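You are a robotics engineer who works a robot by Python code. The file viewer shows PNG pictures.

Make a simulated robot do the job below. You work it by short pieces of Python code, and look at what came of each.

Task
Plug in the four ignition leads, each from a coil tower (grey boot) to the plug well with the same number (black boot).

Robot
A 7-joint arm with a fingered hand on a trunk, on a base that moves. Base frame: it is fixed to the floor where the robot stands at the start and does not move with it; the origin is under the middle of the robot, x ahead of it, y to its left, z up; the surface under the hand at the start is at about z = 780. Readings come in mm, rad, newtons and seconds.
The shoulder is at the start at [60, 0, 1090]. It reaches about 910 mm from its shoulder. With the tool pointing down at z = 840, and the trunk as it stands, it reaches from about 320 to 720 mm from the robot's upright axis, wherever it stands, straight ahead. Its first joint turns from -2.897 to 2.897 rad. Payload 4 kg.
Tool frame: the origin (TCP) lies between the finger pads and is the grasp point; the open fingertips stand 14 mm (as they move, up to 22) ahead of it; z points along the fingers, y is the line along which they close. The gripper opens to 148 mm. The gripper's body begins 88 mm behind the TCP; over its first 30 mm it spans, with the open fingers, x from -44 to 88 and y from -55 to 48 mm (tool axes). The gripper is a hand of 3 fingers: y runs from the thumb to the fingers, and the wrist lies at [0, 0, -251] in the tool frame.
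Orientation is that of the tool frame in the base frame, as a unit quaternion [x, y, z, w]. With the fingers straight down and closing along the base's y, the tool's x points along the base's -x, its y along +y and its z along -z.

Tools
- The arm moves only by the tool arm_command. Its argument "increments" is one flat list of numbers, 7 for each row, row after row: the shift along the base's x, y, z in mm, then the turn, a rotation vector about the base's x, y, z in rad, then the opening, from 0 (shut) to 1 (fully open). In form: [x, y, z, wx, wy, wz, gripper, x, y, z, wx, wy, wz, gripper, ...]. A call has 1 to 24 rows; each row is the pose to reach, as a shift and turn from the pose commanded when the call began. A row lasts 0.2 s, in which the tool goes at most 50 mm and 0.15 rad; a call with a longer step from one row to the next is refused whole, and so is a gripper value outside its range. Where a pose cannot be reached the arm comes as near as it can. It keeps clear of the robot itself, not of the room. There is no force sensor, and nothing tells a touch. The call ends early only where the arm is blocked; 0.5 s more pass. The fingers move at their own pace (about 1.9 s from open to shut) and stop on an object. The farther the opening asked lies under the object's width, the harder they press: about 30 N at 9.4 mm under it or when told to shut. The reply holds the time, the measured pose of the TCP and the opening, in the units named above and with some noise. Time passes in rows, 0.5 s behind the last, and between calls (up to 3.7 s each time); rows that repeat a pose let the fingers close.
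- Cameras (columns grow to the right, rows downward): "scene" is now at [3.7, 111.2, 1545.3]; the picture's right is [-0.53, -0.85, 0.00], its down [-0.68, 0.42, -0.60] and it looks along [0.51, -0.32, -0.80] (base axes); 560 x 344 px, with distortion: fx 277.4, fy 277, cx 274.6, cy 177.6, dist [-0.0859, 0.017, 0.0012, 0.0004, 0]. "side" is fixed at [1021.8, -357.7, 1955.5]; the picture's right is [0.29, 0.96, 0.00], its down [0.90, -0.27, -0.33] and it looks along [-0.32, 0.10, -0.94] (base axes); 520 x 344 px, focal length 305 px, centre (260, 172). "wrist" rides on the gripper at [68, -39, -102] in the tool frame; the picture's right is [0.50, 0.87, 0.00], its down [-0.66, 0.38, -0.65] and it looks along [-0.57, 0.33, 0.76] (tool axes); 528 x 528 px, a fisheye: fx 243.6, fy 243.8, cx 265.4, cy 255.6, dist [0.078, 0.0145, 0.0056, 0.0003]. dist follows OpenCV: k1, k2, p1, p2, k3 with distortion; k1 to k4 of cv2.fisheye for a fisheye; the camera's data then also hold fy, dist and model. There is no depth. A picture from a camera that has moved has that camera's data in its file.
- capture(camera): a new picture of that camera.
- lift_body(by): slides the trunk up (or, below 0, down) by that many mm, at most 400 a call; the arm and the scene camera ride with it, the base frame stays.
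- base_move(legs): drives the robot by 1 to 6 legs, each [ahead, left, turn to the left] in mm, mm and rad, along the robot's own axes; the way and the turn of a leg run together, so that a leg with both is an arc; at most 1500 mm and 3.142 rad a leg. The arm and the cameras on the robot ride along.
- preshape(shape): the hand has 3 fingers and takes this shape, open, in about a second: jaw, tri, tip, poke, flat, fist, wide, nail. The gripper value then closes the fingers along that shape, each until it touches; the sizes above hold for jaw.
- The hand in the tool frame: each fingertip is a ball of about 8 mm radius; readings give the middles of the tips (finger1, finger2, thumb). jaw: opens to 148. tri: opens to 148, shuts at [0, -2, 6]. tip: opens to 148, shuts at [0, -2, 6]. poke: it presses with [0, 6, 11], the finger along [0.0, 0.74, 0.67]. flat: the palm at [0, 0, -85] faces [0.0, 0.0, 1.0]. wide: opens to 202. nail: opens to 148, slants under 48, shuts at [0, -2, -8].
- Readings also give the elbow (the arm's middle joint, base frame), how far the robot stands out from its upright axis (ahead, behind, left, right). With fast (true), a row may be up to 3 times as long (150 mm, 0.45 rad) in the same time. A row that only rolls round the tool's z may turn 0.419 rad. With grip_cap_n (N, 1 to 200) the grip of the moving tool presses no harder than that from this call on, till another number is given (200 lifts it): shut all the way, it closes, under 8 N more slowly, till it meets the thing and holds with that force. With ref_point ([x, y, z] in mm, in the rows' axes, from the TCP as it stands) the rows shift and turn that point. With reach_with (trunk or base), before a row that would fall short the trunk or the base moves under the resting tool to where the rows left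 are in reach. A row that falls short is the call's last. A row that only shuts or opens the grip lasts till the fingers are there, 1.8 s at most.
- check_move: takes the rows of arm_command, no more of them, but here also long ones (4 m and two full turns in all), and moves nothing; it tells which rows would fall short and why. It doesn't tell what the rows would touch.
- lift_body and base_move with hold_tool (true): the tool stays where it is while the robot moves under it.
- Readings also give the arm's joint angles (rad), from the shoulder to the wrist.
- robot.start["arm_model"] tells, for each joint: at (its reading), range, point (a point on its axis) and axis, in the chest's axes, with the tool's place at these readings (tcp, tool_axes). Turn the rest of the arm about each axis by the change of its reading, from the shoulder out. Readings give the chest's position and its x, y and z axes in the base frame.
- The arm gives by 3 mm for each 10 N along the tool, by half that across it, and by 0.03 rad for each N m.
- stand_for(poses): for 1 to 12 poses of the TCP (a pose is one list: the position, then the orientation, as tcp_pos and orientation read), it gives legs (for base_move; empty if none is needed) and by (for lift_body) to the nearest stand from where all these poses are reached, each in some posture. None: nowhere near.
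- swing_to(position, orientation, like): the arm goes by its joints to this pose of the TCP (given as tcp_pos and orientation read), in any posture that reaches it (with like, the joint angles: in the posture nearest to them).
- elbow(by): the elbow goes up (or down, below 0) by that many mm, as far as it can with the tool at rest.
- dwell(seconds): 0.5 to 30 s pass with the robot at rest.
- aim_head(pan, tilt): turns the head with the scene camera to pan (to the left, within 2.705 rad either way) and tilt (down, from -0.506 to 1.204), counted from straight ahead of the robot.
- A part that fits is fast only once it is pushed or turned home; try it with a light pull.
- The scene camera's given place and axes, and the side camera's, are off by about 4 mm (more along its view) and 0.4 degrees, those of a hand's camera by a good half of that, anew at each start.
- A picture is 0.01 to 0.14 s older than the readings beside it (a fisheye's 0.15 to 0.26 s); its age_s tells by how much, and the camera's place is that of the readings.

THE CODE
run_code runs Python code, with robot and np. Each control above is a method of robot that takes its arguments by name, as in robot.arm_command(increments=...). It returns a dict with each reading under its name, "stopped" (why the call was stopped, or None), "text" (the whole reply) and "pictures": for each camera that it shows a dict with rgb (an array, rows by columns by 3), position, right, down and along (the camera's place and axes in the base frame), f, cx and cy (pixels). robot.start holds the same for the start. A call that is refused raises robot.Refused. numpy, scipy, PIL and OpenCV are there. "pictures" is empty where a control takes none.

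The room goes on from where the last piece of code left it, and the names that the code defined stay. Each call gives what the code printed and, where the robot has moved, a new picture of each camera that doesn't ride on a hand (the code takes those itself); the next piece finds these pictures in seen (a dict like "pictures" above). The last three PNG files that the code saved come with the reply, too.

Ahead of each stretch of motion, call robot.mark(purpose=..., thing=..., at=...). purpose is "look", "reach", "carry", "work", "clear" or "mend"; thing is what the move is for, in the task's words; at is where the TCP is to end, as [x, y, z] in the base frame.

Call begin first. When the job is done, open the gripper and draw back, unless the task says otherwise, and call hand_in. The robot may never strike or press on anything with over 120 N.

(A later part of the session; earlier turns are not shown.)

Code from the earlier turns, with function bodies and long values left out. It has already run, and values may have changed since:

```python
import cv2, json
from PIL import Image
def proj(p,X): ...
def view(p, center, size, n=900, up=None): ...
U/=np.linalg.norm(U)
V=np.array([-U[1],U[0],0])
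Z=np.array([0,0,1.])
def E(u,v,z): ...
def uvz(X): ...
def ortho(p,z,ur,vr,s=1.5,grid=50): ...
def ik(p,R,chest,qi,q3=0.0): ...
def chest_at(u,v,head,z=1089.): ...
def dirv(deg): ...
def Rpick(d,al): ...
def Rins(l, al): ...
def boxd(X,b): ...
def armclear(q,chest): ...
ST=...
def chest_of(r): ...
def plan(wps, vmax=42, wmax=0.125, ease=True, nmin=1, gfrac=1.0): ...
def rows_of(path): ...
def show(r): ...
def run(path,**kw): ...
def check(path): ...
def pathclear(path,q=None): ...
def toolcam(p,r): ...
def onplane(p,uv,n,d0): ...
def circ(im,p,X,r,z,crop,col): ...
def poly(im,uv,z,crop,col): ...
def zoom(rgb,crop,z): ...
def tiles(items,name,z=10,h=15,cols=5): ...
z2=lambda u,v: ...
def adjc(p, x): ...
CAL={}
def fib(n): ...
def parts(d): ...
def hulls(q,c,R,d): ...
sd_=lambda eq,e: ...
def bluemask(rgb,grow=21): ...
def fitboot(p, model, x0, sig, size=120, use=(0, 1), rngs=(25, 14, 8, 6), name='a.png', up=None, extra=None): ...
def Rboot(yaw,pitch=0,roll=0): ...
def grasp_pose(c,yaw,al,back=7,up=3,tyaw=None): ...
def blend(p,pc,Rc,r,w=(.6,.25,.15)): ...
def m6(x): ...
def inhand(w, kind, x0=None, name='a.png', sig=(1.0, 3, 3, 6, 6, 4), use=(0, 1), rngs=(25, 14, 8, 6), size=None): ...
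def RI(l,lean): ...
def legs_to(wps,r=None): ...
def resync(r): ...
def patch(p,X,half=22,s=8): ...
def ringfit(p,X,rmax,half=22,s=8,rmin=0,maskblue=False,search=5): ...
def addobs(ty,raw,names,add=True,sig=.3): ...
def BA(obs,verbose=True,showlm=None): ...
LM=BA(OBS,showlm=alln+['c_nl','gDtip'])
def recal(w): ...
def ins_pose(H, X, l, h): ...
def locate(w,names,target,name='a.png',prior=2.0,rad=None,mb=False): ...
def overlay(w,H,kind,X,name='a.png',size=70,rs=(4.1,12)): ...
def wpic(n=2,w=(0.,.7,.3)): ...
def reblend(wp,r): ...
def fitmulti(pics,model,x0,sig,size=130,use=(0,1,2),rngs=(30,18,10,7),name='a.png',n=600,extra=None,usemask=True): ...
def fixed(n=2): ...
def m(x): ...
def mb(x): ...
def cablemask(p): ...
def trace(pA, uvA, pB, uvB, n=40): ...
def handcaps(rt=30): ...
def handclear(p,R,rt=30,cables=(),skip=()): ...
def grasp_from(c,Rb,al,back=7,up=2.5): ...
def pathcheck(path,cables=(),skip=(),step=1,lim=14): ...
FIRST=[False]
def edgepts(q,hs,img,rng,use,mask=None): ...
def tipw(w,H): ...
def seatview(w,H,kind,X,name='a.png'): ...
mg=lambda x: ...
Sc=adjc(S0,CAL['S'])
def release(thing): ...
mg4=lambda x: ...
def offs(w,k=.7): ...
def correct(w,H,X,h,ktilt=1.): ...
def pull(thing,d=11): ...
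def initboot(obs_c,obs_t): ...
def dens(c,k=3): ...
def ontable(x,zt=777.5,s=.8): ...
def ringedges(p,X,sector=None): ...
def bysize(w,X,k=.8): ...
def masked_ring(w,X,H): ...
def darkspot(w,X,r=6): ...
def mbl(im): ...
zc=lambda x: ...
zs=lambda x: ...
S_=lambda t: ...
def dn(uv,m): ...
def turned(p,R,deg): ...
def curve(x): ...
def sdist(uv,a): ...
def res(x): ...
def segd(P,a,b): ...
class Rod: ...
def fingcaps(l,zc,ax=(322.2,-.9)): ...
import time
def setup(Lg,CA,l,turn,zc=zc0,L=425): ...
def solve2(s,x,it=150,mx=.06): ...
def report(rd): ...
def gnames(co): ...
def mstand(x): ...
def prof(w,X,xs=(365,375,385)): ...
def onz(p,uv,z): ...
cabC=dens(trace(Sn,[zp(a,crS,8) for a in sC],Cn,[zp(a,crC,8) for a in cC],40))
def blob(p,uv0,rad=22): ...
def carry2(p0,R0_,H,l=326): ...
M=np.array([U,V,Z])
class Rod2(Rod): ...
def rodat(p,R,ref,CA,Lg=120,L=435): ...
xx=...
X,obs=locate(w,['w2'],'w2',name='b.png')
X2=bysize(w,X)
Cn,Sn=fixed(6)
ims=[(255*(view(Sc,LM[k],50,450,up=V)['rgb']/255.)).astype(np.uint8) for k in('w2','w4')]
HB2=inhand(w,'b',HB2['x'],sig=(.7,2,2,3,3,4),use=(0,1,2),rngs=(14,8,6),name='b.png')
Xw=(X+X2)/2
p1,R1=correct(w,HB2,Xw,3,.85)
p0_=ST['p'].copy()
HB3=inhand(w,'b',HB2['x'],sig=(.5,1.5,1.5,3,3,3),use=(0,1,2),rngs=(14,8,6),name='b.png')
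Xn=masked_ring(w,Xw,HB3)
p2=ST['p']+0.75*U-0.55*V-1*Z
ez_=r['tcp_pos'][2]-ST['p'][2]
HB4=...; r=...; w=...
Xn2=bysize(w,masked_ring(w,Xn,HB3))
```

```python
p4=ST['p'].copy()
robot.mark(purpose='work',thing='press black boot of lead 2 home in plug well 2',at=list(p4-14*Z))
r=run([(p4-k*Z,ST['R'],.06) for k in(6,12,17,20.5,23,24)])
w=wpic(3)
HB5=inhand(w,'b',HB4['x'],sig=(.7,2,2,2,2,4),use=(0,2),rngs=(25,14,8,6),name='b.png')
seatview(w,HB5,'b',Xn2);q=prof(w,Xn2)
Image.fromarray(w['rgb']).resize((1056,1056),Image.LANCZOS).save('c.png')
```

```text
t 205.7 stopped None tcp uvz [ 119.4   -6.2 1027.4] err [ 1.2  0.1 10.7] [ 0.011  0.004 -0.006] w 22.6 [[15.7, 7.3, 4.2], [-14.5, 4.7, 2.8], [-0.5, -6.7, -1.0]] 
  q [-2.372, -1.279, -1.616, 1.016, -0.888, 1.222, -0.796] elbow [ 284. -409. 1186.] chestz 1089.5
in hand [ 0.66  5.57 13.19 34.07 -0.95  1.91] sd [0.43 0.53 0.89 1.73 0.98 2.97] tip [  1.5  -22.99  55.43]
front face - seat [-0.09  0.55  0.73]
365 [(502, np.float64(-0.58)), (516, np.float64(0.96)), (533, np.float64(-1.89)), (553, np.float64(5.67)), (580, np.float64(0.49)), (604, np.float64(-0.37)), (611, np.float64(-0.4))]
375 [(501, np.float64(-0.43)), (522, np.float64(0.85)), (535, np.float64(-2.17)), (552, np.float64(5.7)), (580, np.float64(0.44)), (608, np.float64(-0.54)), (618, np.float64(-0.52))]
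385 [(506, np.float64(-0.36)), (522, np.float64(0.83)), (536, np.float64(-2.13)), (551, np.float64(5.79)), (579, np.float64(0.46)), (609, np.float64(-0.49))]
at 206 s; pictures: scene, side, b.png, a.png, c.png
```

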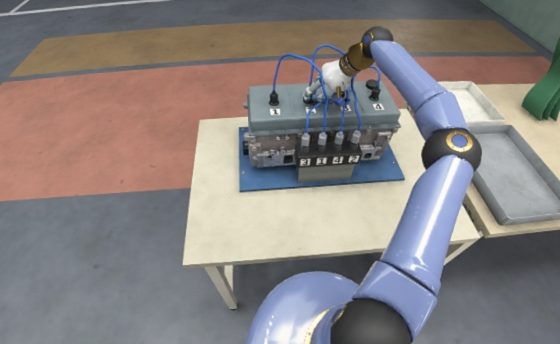

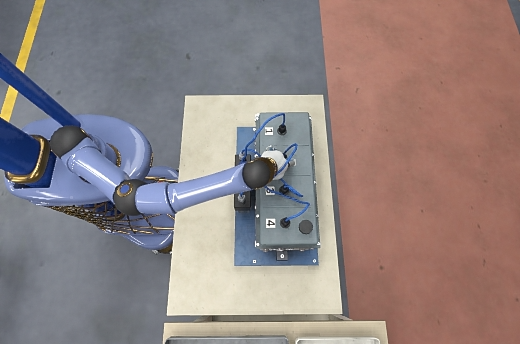

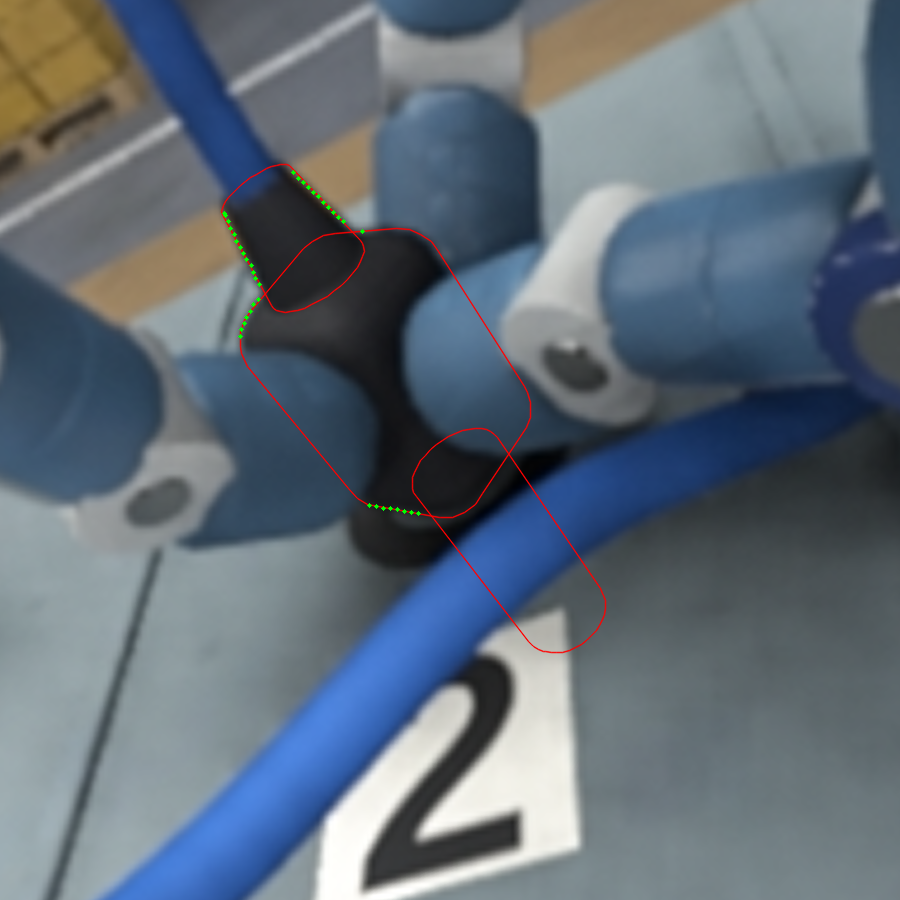

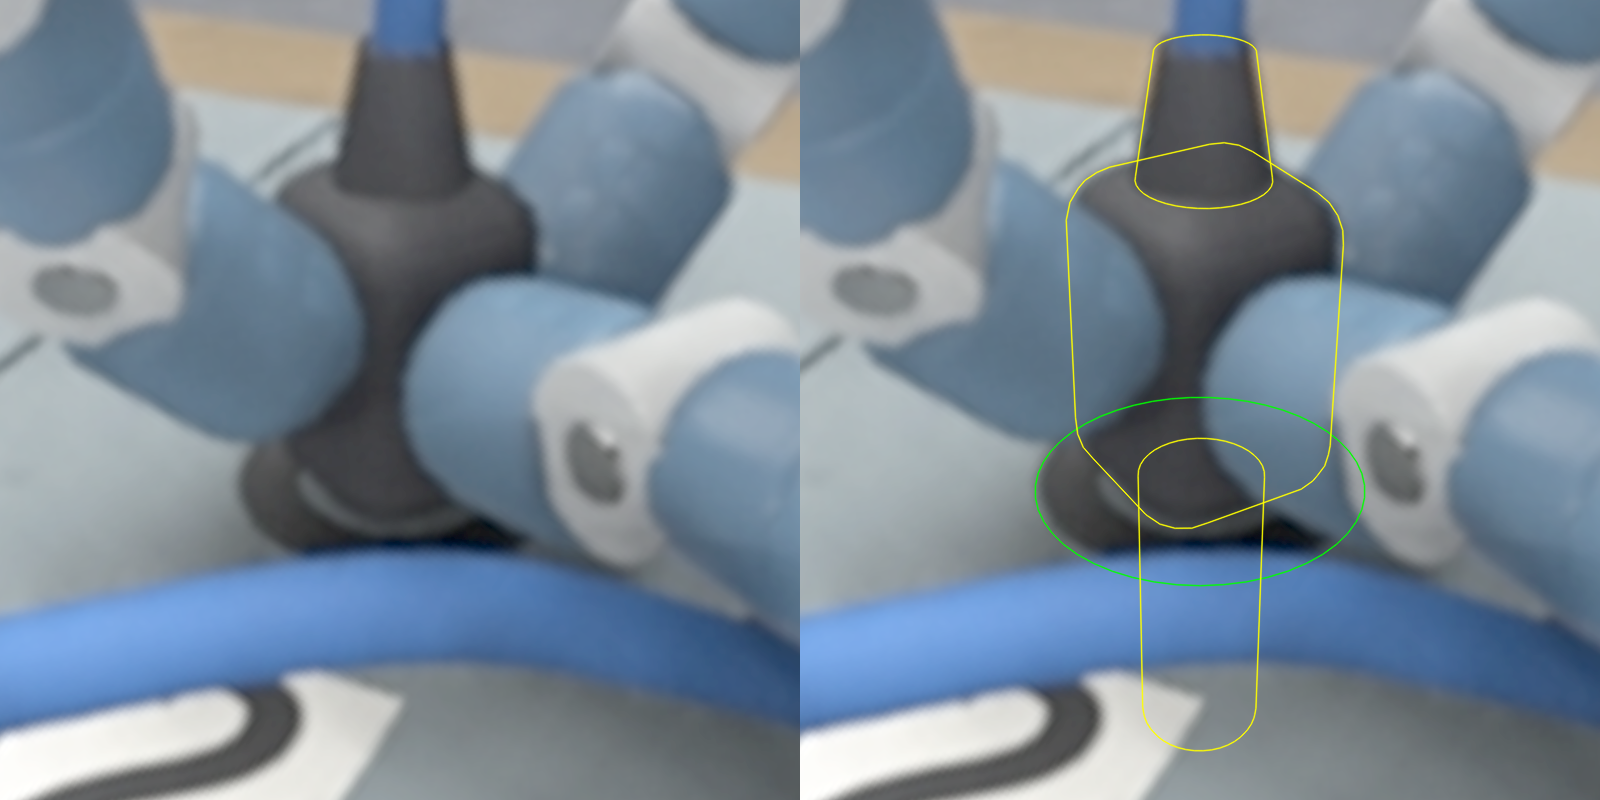

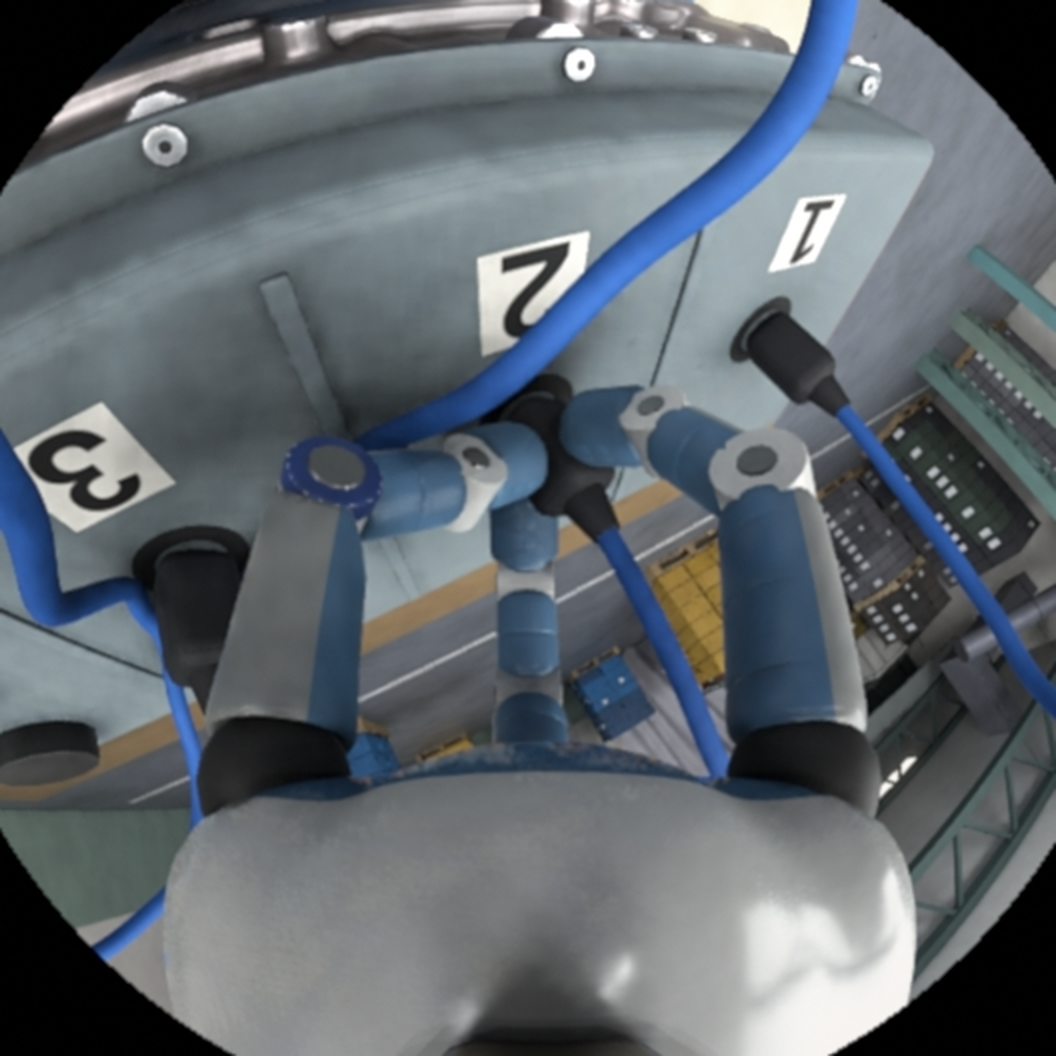

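```python
r=pull('black boot in plug well 2',15)
w=wpic(3)
HB6=inhand(w,'b',HB3['x'],sig=(.7,2,2,2,2,4),use=(0,2),rngs=(14,8,6),name='b.png')
seatview(w,HB6,'b',Xn2);q=prof(w,Xn2)
Cn,Sn=fixed(4)
crC=(280,20,400,150);crS=(220,110,330,230)
im1=Image.fromarray(Cn['rgb']).crop(crC).resize((960,1040),Image.LANCZOS);im2=Image.fromarray(Sn['rgb']).crop((220,100,330,230)).resize((880,1040),Image.LANCZOS)
Image.fromarray(np.hstack([np.array(im1),np.array(im2)])).save('c.png')
```

```text
t 206.5 stopped None tcp uvz [ 118.5   -4.2 1031.2] err [ 0.3  2.2 -0.5] [-0.005 -0.003 -0.004] w 21.0 [[16.0, 5.3, 3.8], [-14.5, 1.6, 3.6], [0.3, -7.7, 0.7]] 
  q [-2.386, -1.269, -1.618, 0.997, -0.887, 1.246, -0.792] elbow [ 282. -406. 1187.] chestz 1089.9
in hand [ 0.71  3.77 14.46 33.8  -0.89  1.78] sd [0.44 0.54 0.93 1.7  0.97 3.01] tip [  1.5  -24.59  56.83]
front face - seat [-0.31  2.1   2.39]
365 [(493, np.float64(1.53)), (508, np.float64(-2.13)), (546, np.float64(5.67)), (569, np.float64(0.63)), (606, np.float64(-0.44)), (614, np.float64(-0.5))]
375 [(497, np.float64(1.23)), (509, np.float64(-1.98)), (545, np.float64(5.49)), (604, np.float64(-0.36)), (614, np.float64(-0.56))]
385 [(500, np.float64(1.2)), (512, np.float64(-1.88)), (545, np.float64(5.25)), (580, np.float64(0.37)), (604, np.float64(-0.37)), (615, np.float64(-0.6))]
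at 207 s; pictures: scene, side, b.png, a.png, c.png
```

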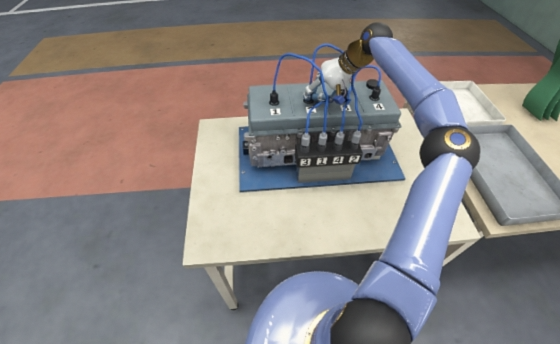

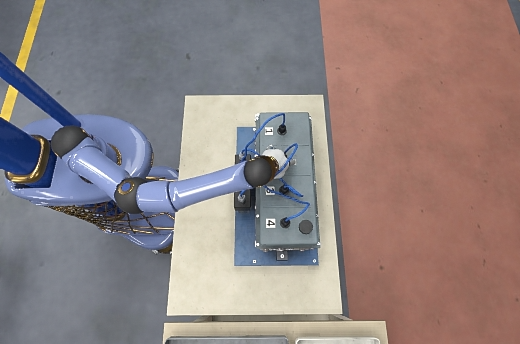

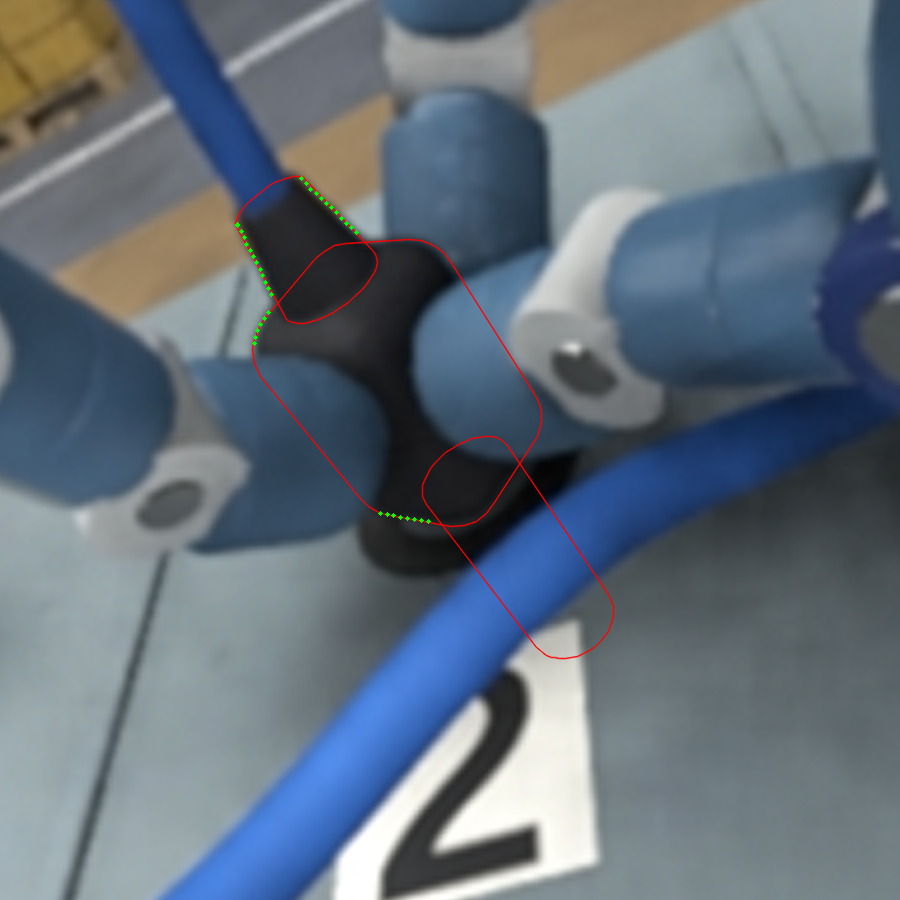

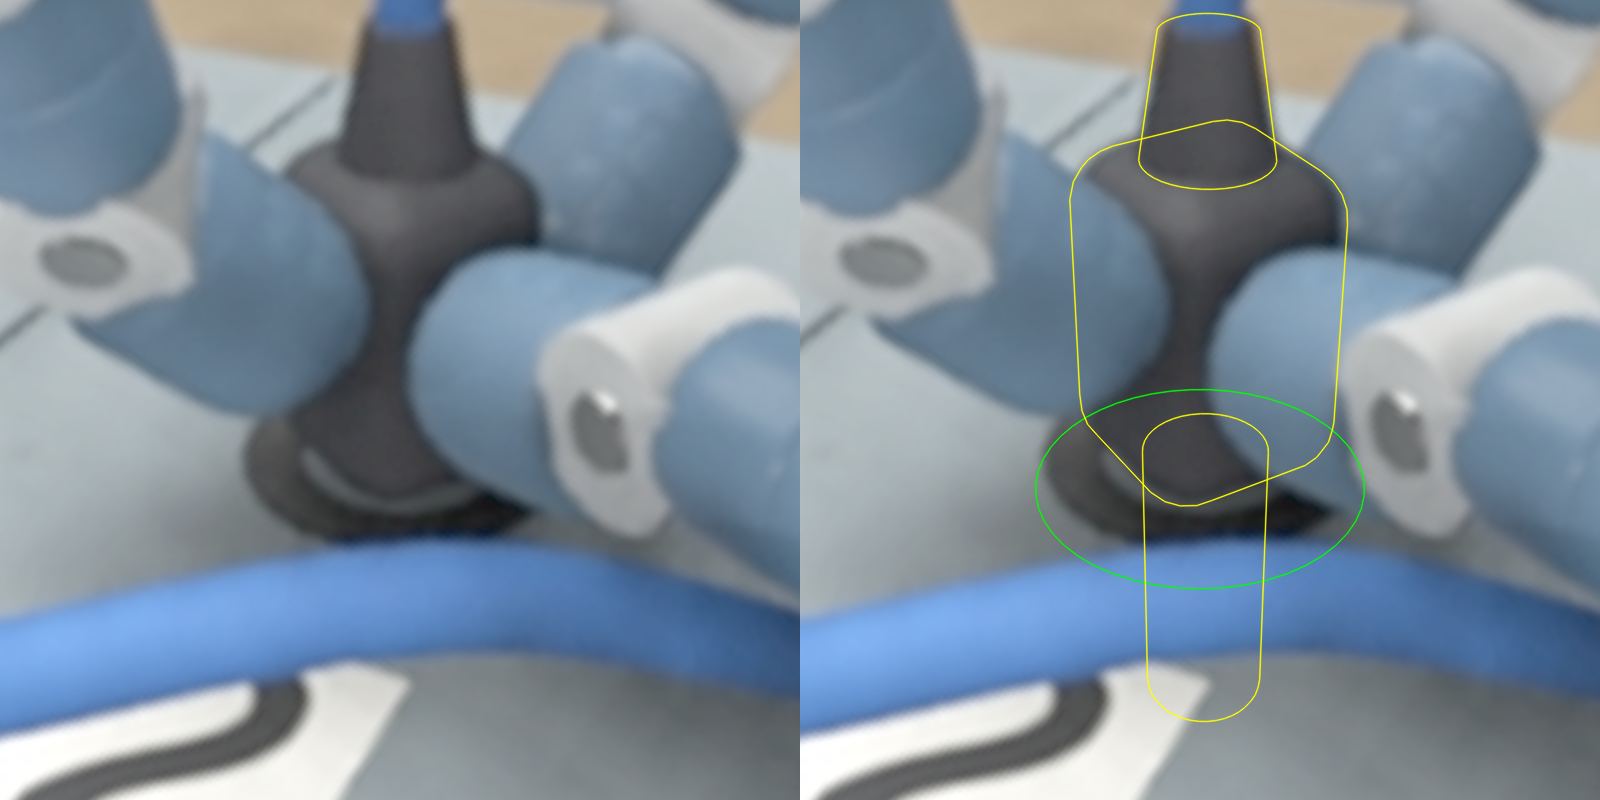

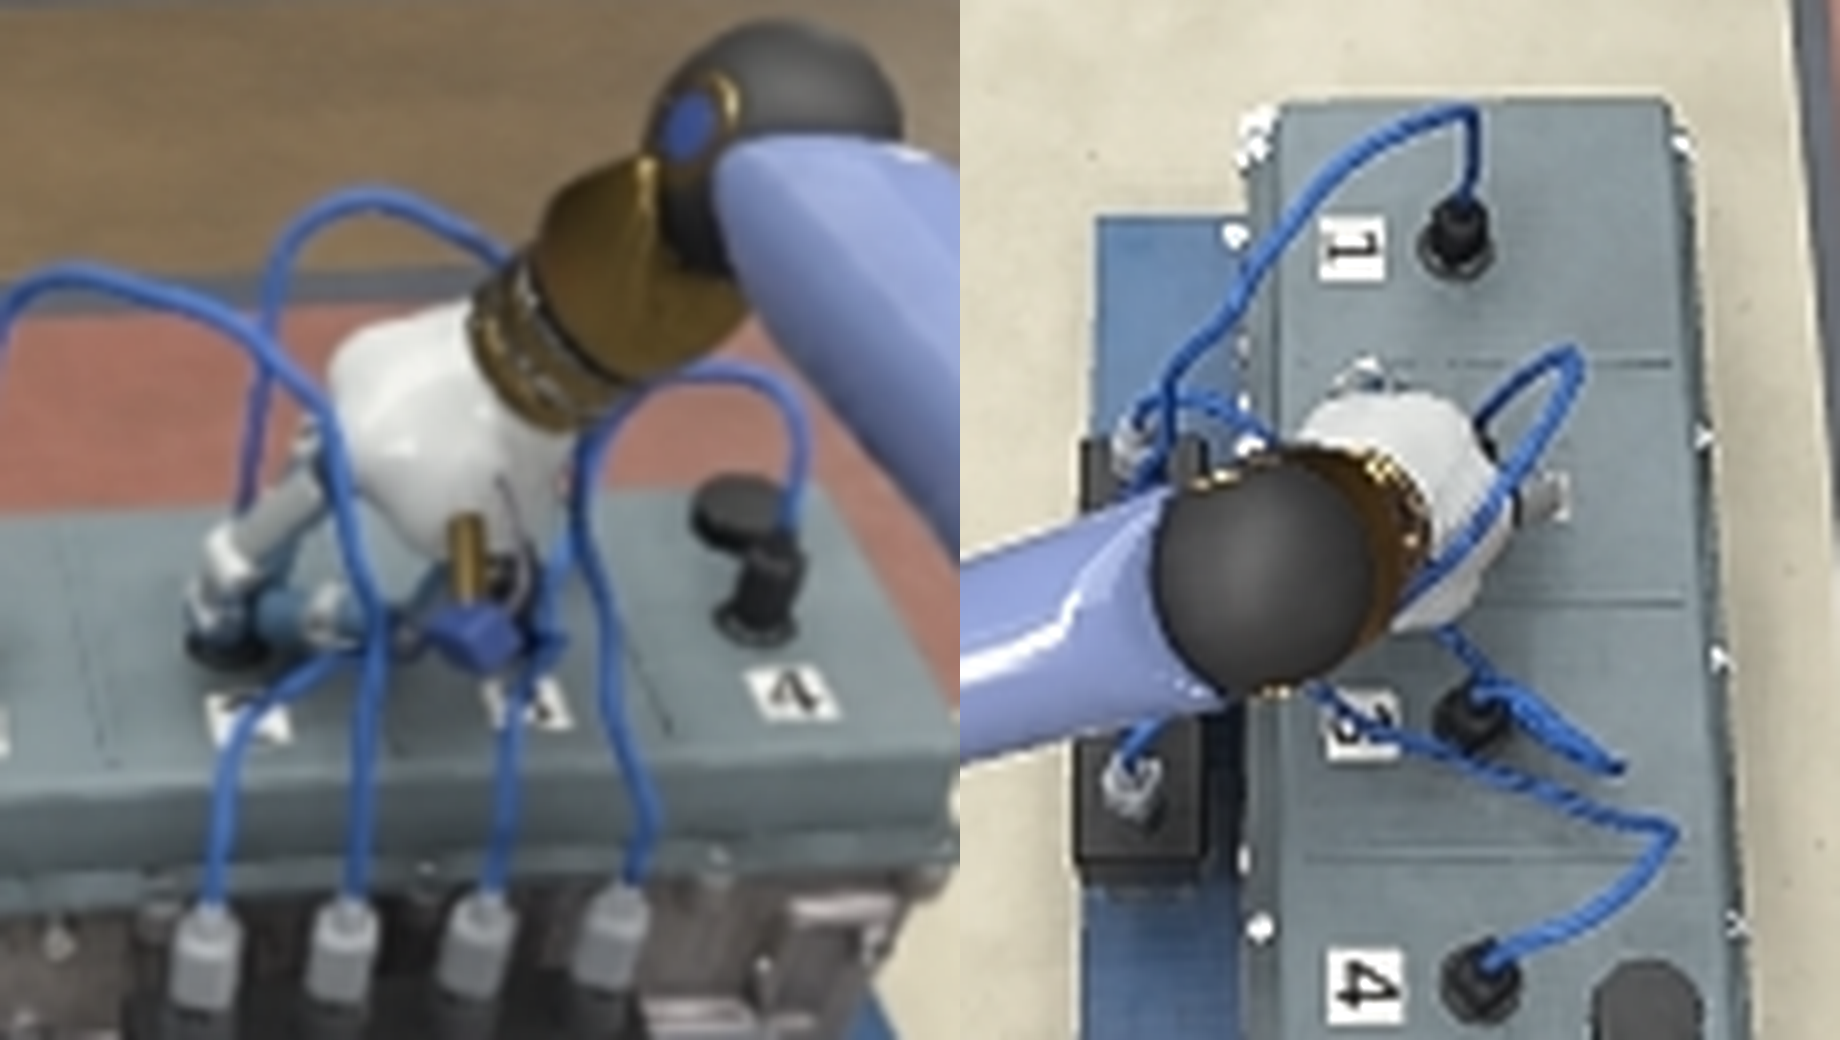

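```python
pc,Rc=ST['p'].copy(),ST['R'].copy()
cc2=uvz(Xn2)+[0,0,16.5]
def rodfix(p,R,g_,ref,CA=1.3,Lg=130,L=440):
    rd=Rod2((230.4,-140,996.4),(0,0,1),cc2+[0,0,29.5],(0,0,-1.),L=L,N=30,Lg=Lg,CA=CA);rd.n0=M@dirv(245);rd.m1=M@dirv(327);rd.ref=ref;rd.phi=0
    rd.caps=[(uvz(p+R@a),uvz(p+R@b),rad) for nm,a,b,rad in handcaps(max(17,8+74*g_))];return rd
rd=rodfix(pc,Rc,.06,np.radians(106));xs0=solve2(rd,xx,200,mx=.09);ref0=rd.ref
im=np.array(Image.fromarray(Cn['rgb']).crop(crC).resize((960,1040),Image.LANCZOS));im2=np.array(Image.fromarray(Sn['rgb']).crop((220,100,330,230)).resize((880,1040),Image.LANCZOS))
PP=np.array([E(*a) for a in rd.P])
for a in proj(Cn,PP):cv2.circle(im,(int((a[0]+.5-280)*8),int((a[1]+.5-20)*8)),4,(255,255,0),-1)
for a in proj(Sn,PP):cv2.circle(im2,(int((a[0]+.5-220)*8),int((a[1]+.5-100)*8)),4,(255,255,0),-1)
Image.fromarray(np.hstack([im,im2])).save('a.png')
z_=Rc[:,2];a1=pc+8*Z-35*z_
cands={'axial':[(pc+4*Z,Rc,.22),(a1,Rc,.26),(a1-230*z_,Rc,.26)],
 'up':[(pc+4*Z,Rc,.22),(a1,Rc,.26),(a1+70*Z+8*dirv(300),Rc,.26),(a1+170*Z+25*dirv(270),Rc,.26),(a1+230*Z+110*dirv(270),Rc,.26)],
 'side':[(pc+4*Z,Rc,.22),(a1,Rc,.26),(a1+60*Z+32*dirv(305),Rc,.26),(a1+140*Z+85*dirv(295),Rc,.26),(a1+200*Z+190*dirv(280),Rc,.26)]}
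t_0=time.time()
for nm,wp in cands.items():
    pth=plan(wp,vmax=16,ease=False);x_=xs0;ref=ref0;log=[]
    for p,R,g_ in pth:
        rd=rodfix(p,R,g_,ref);x_=solve2(rd,x_,75,mx=.09);ref=rd.ref;Q=dn(rd.P,120)[:108]
        ds=[segd(Q,a,b).min()-r_-3.5 for a,b,r_ in rd.caps];k=int(np.argmin(ds))
        log.append((int(uvz(p)[2]),handcaps()[k][0],round(min(ds),1),int(rd.P[:,2].max()),int(rd.en(x_[None])[0]),handclear(p,R,8+74*g_,(cabC,)).get(0,(99,))[0]))
    print(nm,log,round(time.time()-t_0));print(rd.P[::4].round(0).tolist())
```

```text
axial [(1046, 'palm', np.float64(0.1), 1178, 247, 17), (1058, 'palm', np.float64(0.2), 1175, 247, 29), (1070, 'palm', np.float64(-0.0), 1175, 247, 99), (1083, 'palm', np.float64(0.0), 1175, 247, 25), (1096, 'f2', np.float64(0.0), 1175, 247, 20), (1108, 'f2', np.float64(-0.1), 1173, 248, 16), (1121, 'f2', np.float64(-0.2), 1165, 248, 18), (1134, 'f2', np.float64(-0.2), 1169, 248, 25), (1146, 'f2', np.float64(0.1), 1172, 247, 99), (1159, 'f2', np.float64(-0.2), 1174, 247, 99), (1171, 'f2', np.float64(0.0), 1178, 247, 99), (1184, 'f2', np.float64(0.1), 1181, 247, 99), (1196, 'th', np.float64(-0.2), 1187, 247, 99), (1208, 'th', np.float64(1.0), 1190, 247, 99), (1221, 'th', np.float64(16.0), 1190, 247, 99), (1233, 'th', np.float64(31.1), 1190, 247, 99), (1245, 'th', np.float64(46.2), 1190, 247, 99), (1257, 'th', np.float64(61.4), 1190, 247, 99)] 8
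[[230.0, -140.0, 996.0], [238.0, -134.0, 1054.0], [246.0, -118.0, 1110.0], [237.0, -91.0, 1160.0], [201.0, -55.0, 1189.0], [154.0, -24.0, 1179.0], [121.0, -7.0, 1135.0], [110.0, -2.0, 1078.0]]
up [(1046, 'palm', np.float64(0.1), 1177, 247, 18), (1057, 'palm', np.float64(0.0), 1175, 247, 99), (1071, 'palm', np.float64(0.0), 1175, 247, 99), (1086, 'palm', np.float64(-0.0), 1177, 247, 24), (1101, 'f2', np.float64(-0.0), 1175, 248, 20), (1117, 'f2', np.float64(-0.0), 1161, 249, 15), (1132, 'f2', np.float64(-0.1), 1162, 248, 13), (1147, 'f2', np.float64(-0.3), 1173, 247, 17), (1162, 'f2', np.float64(-0.1), 1188, 247, 20), (1178, 'th', np.float64(-0.2), 1189, 247, 23), (1193, 'th', np.float64(2.6), 1189, 247, 29), (1208, 'th', np.float64(7.4), 1189, 247, 99), (1223, 'th', np.float64(16.8), 1189, 247, 99), (1237, 'th', np.float64(29.0), 1189, 247, 99), (1251, 'th', np.float64(42.3), 1189, 247, 99), (1262, 'th', np.float64(55.7), 1189, 247, 99), (1271, 'th', np.float64(68.8), 1189, 247, 99), (1280, 'th', np.float64(81.6), 1189, 247, 99), (1287, 'th', np.float64(94.4), 1189, 247, 99), (1293, 'th', np.float64(107.2), 1189, 247, 99), (1298, 'th', np.float64(119.8), 1189, 247, 99)] 15
[[230.0, -140.0, 996.0], [238.0, -134.0, 1054.0], [246.0, -117.0, 1110.0], [237.0, -90.0, 1160.0], [202.0, -54.0, 1189.0], [155.0, -23.0, 1178.0], [121.0, -6.0, 1135.0], [110.0, -2.0, 1078.0]]
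side [(1046, 'palm', np.float64(0.0), 1177, 247, 18), (1059, 'palm', np.float64(0.0), 1175, 247, 99), (1072, 'palm', np.float64(0.0), 1175, 247, 29), (1086, 'palm', np.float64(-0.0), 1177, 247, 22), (1100, 'f2', np.float64(-0.1), 1178, 247, 15), (1115, 'f2', np.float64(-0.0), 1178, 248, 8), (1128, 'f2', np.float64(-0.1), 1172, 247, 9), (1142, 'f2', np.float64(-0.2), 1178, 247, 11), (1156, 'f2', np.float64(0.0), 1181, 247, 14), (1170, 'f2', np.float64(-0.4), 1185, 247, 22), (1183, 'f2', np.float64(-0.2), 1189, 247, 99), (1196, 'f2', np.float64(7.9), 1190, 247, 99), (1207, 'f2', np.float64(21.4), 1190, 247, 99), (1218, 'f2', np.float64(35.6), 1190, 247, 99), (1228, 'f2', np.float64(50.0), 1190, 247, 99), (1237, 'f2', np.float64(64.4), 1190, 247, 99), (1245, 'f2', np.float64(78.8), 1190, 247, 99), (1252, 'f2', np.float64(93.2), 1190, 247, 99), (1258, 'f2', np.float64(107.6), 1190, 247, 99), (1263, 'f2', np.float64(121.9), 1190, 247, 99), (1268, 'f2', np.float64(135.7), 1190, 247, 99)] 22
[[230.0, -140.0, 996.0], [238.0, -134.0, 1054.0], [246.0, -118.0, 1110.0], [237.0, -91.0, 1160.0], [201.0, -55.0, 1189.0], [154.0, -24.0, 1179.0], [121.0, -7.0, 1135.0], [110.0, -2.0, 1078.0]]
at 207 s; pictures: a.png
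```

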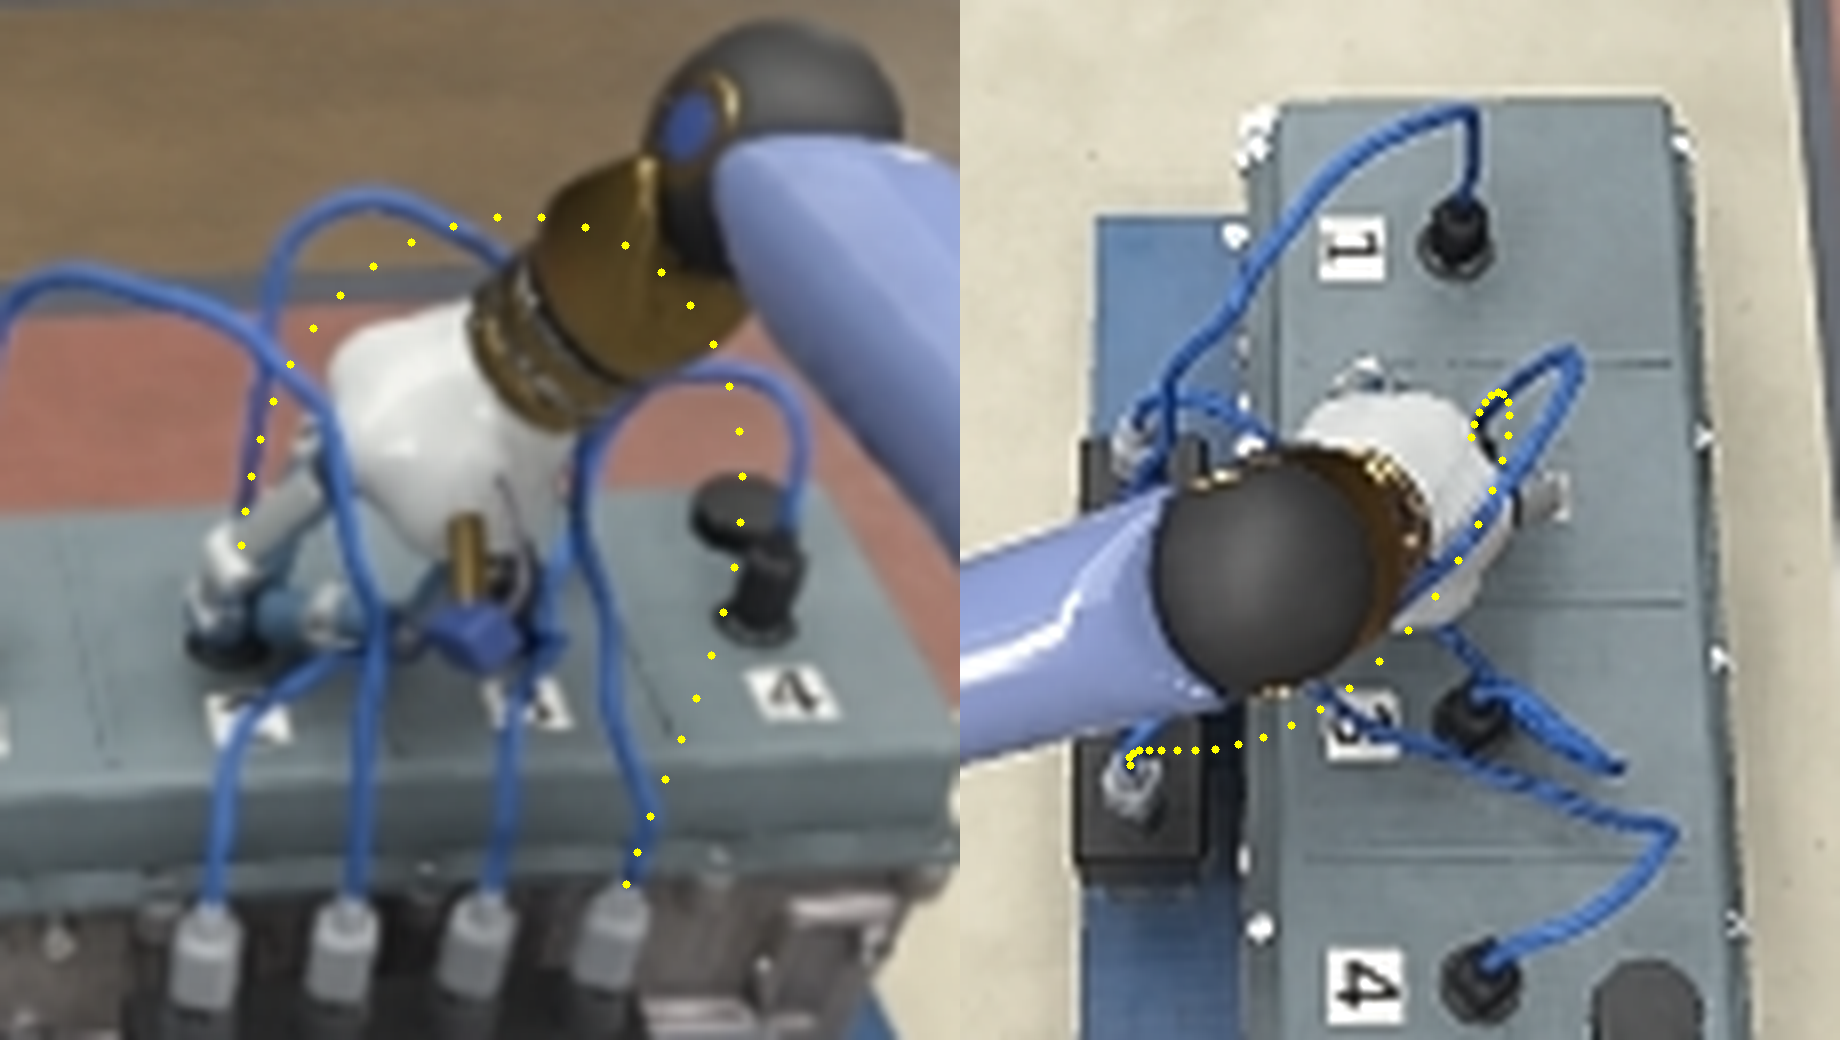

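```python
wpA=[(pc+5*Z,Rc,.22),(a1,Rc,.24),(a1+48*Z+17*dirv(292),Rc,.22)]
pthA=plan(wpA,vmax=24);print([handclear(p,R,25,(cabC,)) for p,R,g_ in pthA])
pc,Rc=release('black boot in plug well 2')
robot.mark(purpose='clear',thing='black boot in plug well 2',at=list(wpA[-1][0]))
r=run([(pc+4*Z,Rc,.22)]+plan(wpA,vmax=24))
w=wpic(2);Cn,Sn=fixed(3)
crC=(280,0,400,130)
im1=Image.fromarray(Cn['rgb']).crop(crC).resize((960,1040),Image.LANCZOS);im2=Image.fromarray(Sn['rgb']).crop((220,100,330,230)).resize((880,1040),Image.LANCZOS)
Image.fromarray(np.hstack([np.array(im1),np.array(im2)])).save('a.png')
Image.fromarray(w['rgb']).resize((1056,1056),Image.LANCZOS).save('c.png')
```

```text
[{'cover': (11, 'th'), 0: (14, 'cam')}, {'cover': (27, 'th'), 0: (29, 'cam')}, {0: (29, 'f1')}, {0: (20, 'f1')}, {0: (11, 'f1')}, {0: (7, 'f1')}]
t 207.6 stopped None tcp uvz [ 117.4   -5.6 1034.6] err [-0.9  0.8  2.9] [ 0.001  0.001 -0.003] w 24.3 [[19.0, 11.5, 6.1], [-18.4, 11.5, 5.7], [0.0, -21.1, 6.4]] 
  q [-2.384, -1.265, -1.614, 0.997, -0.883, 1.246, -0.792] elbow [ 280. -406. 1188.] chestz 1088.5
t 209.5 stopped None tcp uvz [ 135.5  -28.4 1101.5] err [ -5.5   5.  -15. ] [ 0.057  0.073 -0.028] w 33.9 [[21.3, 12.6, 5.5], [-21.6, 7.9, 6.3], [0.1, -23.3, 4.8]] 
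  q [-2.265, -1.201, -1.518, 1.052, -0.796, 1.278, -0.766] elbow [ 300. -437. 1212.] chestz 1088.9
clock: 209.5
tcp_pos: [701.6, -205.1, 1101.5]
orientation: [-0.312, 0.887, 0.321, -0.114]
width: 33.9
shape: jaw
fingertips: [[21.3, 12.6, 5.5], [-21.6, 7.9, 6.3], [0.1, -23.3, 4.8]]
joint angles: [-2.265, -1.201, -1.518, 1.052, -0.796, 1.278, -0.766]
elbow: [742.7, -644.0, 1211.9]
joints allow a turn about the tool's z of: [4.189, -2.269]
trunk travel left (down, up): [-525.0, 65.0]
robot x, y, heading: [451.4, -855.8, 1.282]
stands out: [744.0, 325.0, 328.0, 295.0]
chest position: [453.5, -854.6, 1088.9]
chest axes: [[0.2874, 0.9578, -0.0035], [-0.9578, 0.2874, -0.0004], [0.0007, 0.0035, 1.0]]
head pan, tilt: [-0.08, 0.918]
Traceback (most recent call last):
  File "code146", line 5, in <module>
    r=run([(pc+4*Z,Rc,.22)]+plan(wpA,vmax=24))
  File "code5", line 36, in run
    if bad: show(r);print(r['text']);raise RuntimeError('short')
                                     ^^^^^^^^^^^^^^^^^^^^^^^^^^^
RuntimeError: short
at 210 s; pictures: scene, side
```

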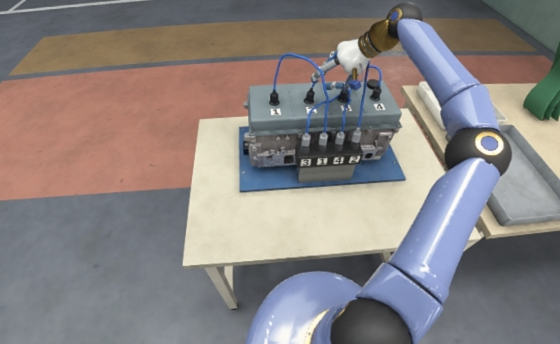

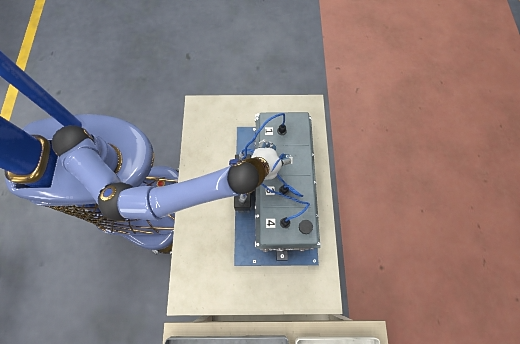

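```python
Ct,St_=fixed(1);wt=robot.capture(camera='wrist')['pictures']['wrist']
robot.mark(purpose='mend',thing='slacken lead 2 caught on the hand',at=list(a1+15*Z+5*dirv(292)))
pb=a1+15*Z+5*dirv(292);p0_=ST['p'].copy()
r=run([(p0_+(pb-p0_)*k,Rc,.22) for k in(.5,.9,1.)])
w=wpic(2);Cn,Sn=fixed(3)
crC=(280,0,400,160);crS=(220,100,330,230)
def pair(C_,S_2,name):
    im1=Image.fromarray(C_['rgb']).crop(crC).resize((780,1040),Image.LANCZOS);im2=Image.fromarray(S_2['rgb']).crop(crS).resize((880,1040),Image.LANCZOS)
    Image.fromarray(np.hstack([np.array(im1),np.array(im2)])).save(name)
pair(Ct,St_,'a.png');pair(Cn,Sn,'b.png')
Image.fromarray(np.hstack([wt['rgb'],w['rgb']])).resize((1900,950),Image.LANCZOS).save('c.png')
```

```text
t 211.0 stopped None tcp uvz [ 137.7  -20.1 1081.7] err [ 1.1  2.2 -1.8] [ 0.027  0.024 -0.014] w 34.7 [[21.3, 12.6, 5.5], [-21.2, 12.7, 5.6], [-0.1, -24.4, 5.7]] 
  q [-2.321, -1.211, -1.56, 0.998, -0.833, 1.297, -0.796] elbow [ 290. -423. 1208.] chestz 1090.7
at 215 s; pictures: scene, side, a.png, b.png, c.png
```

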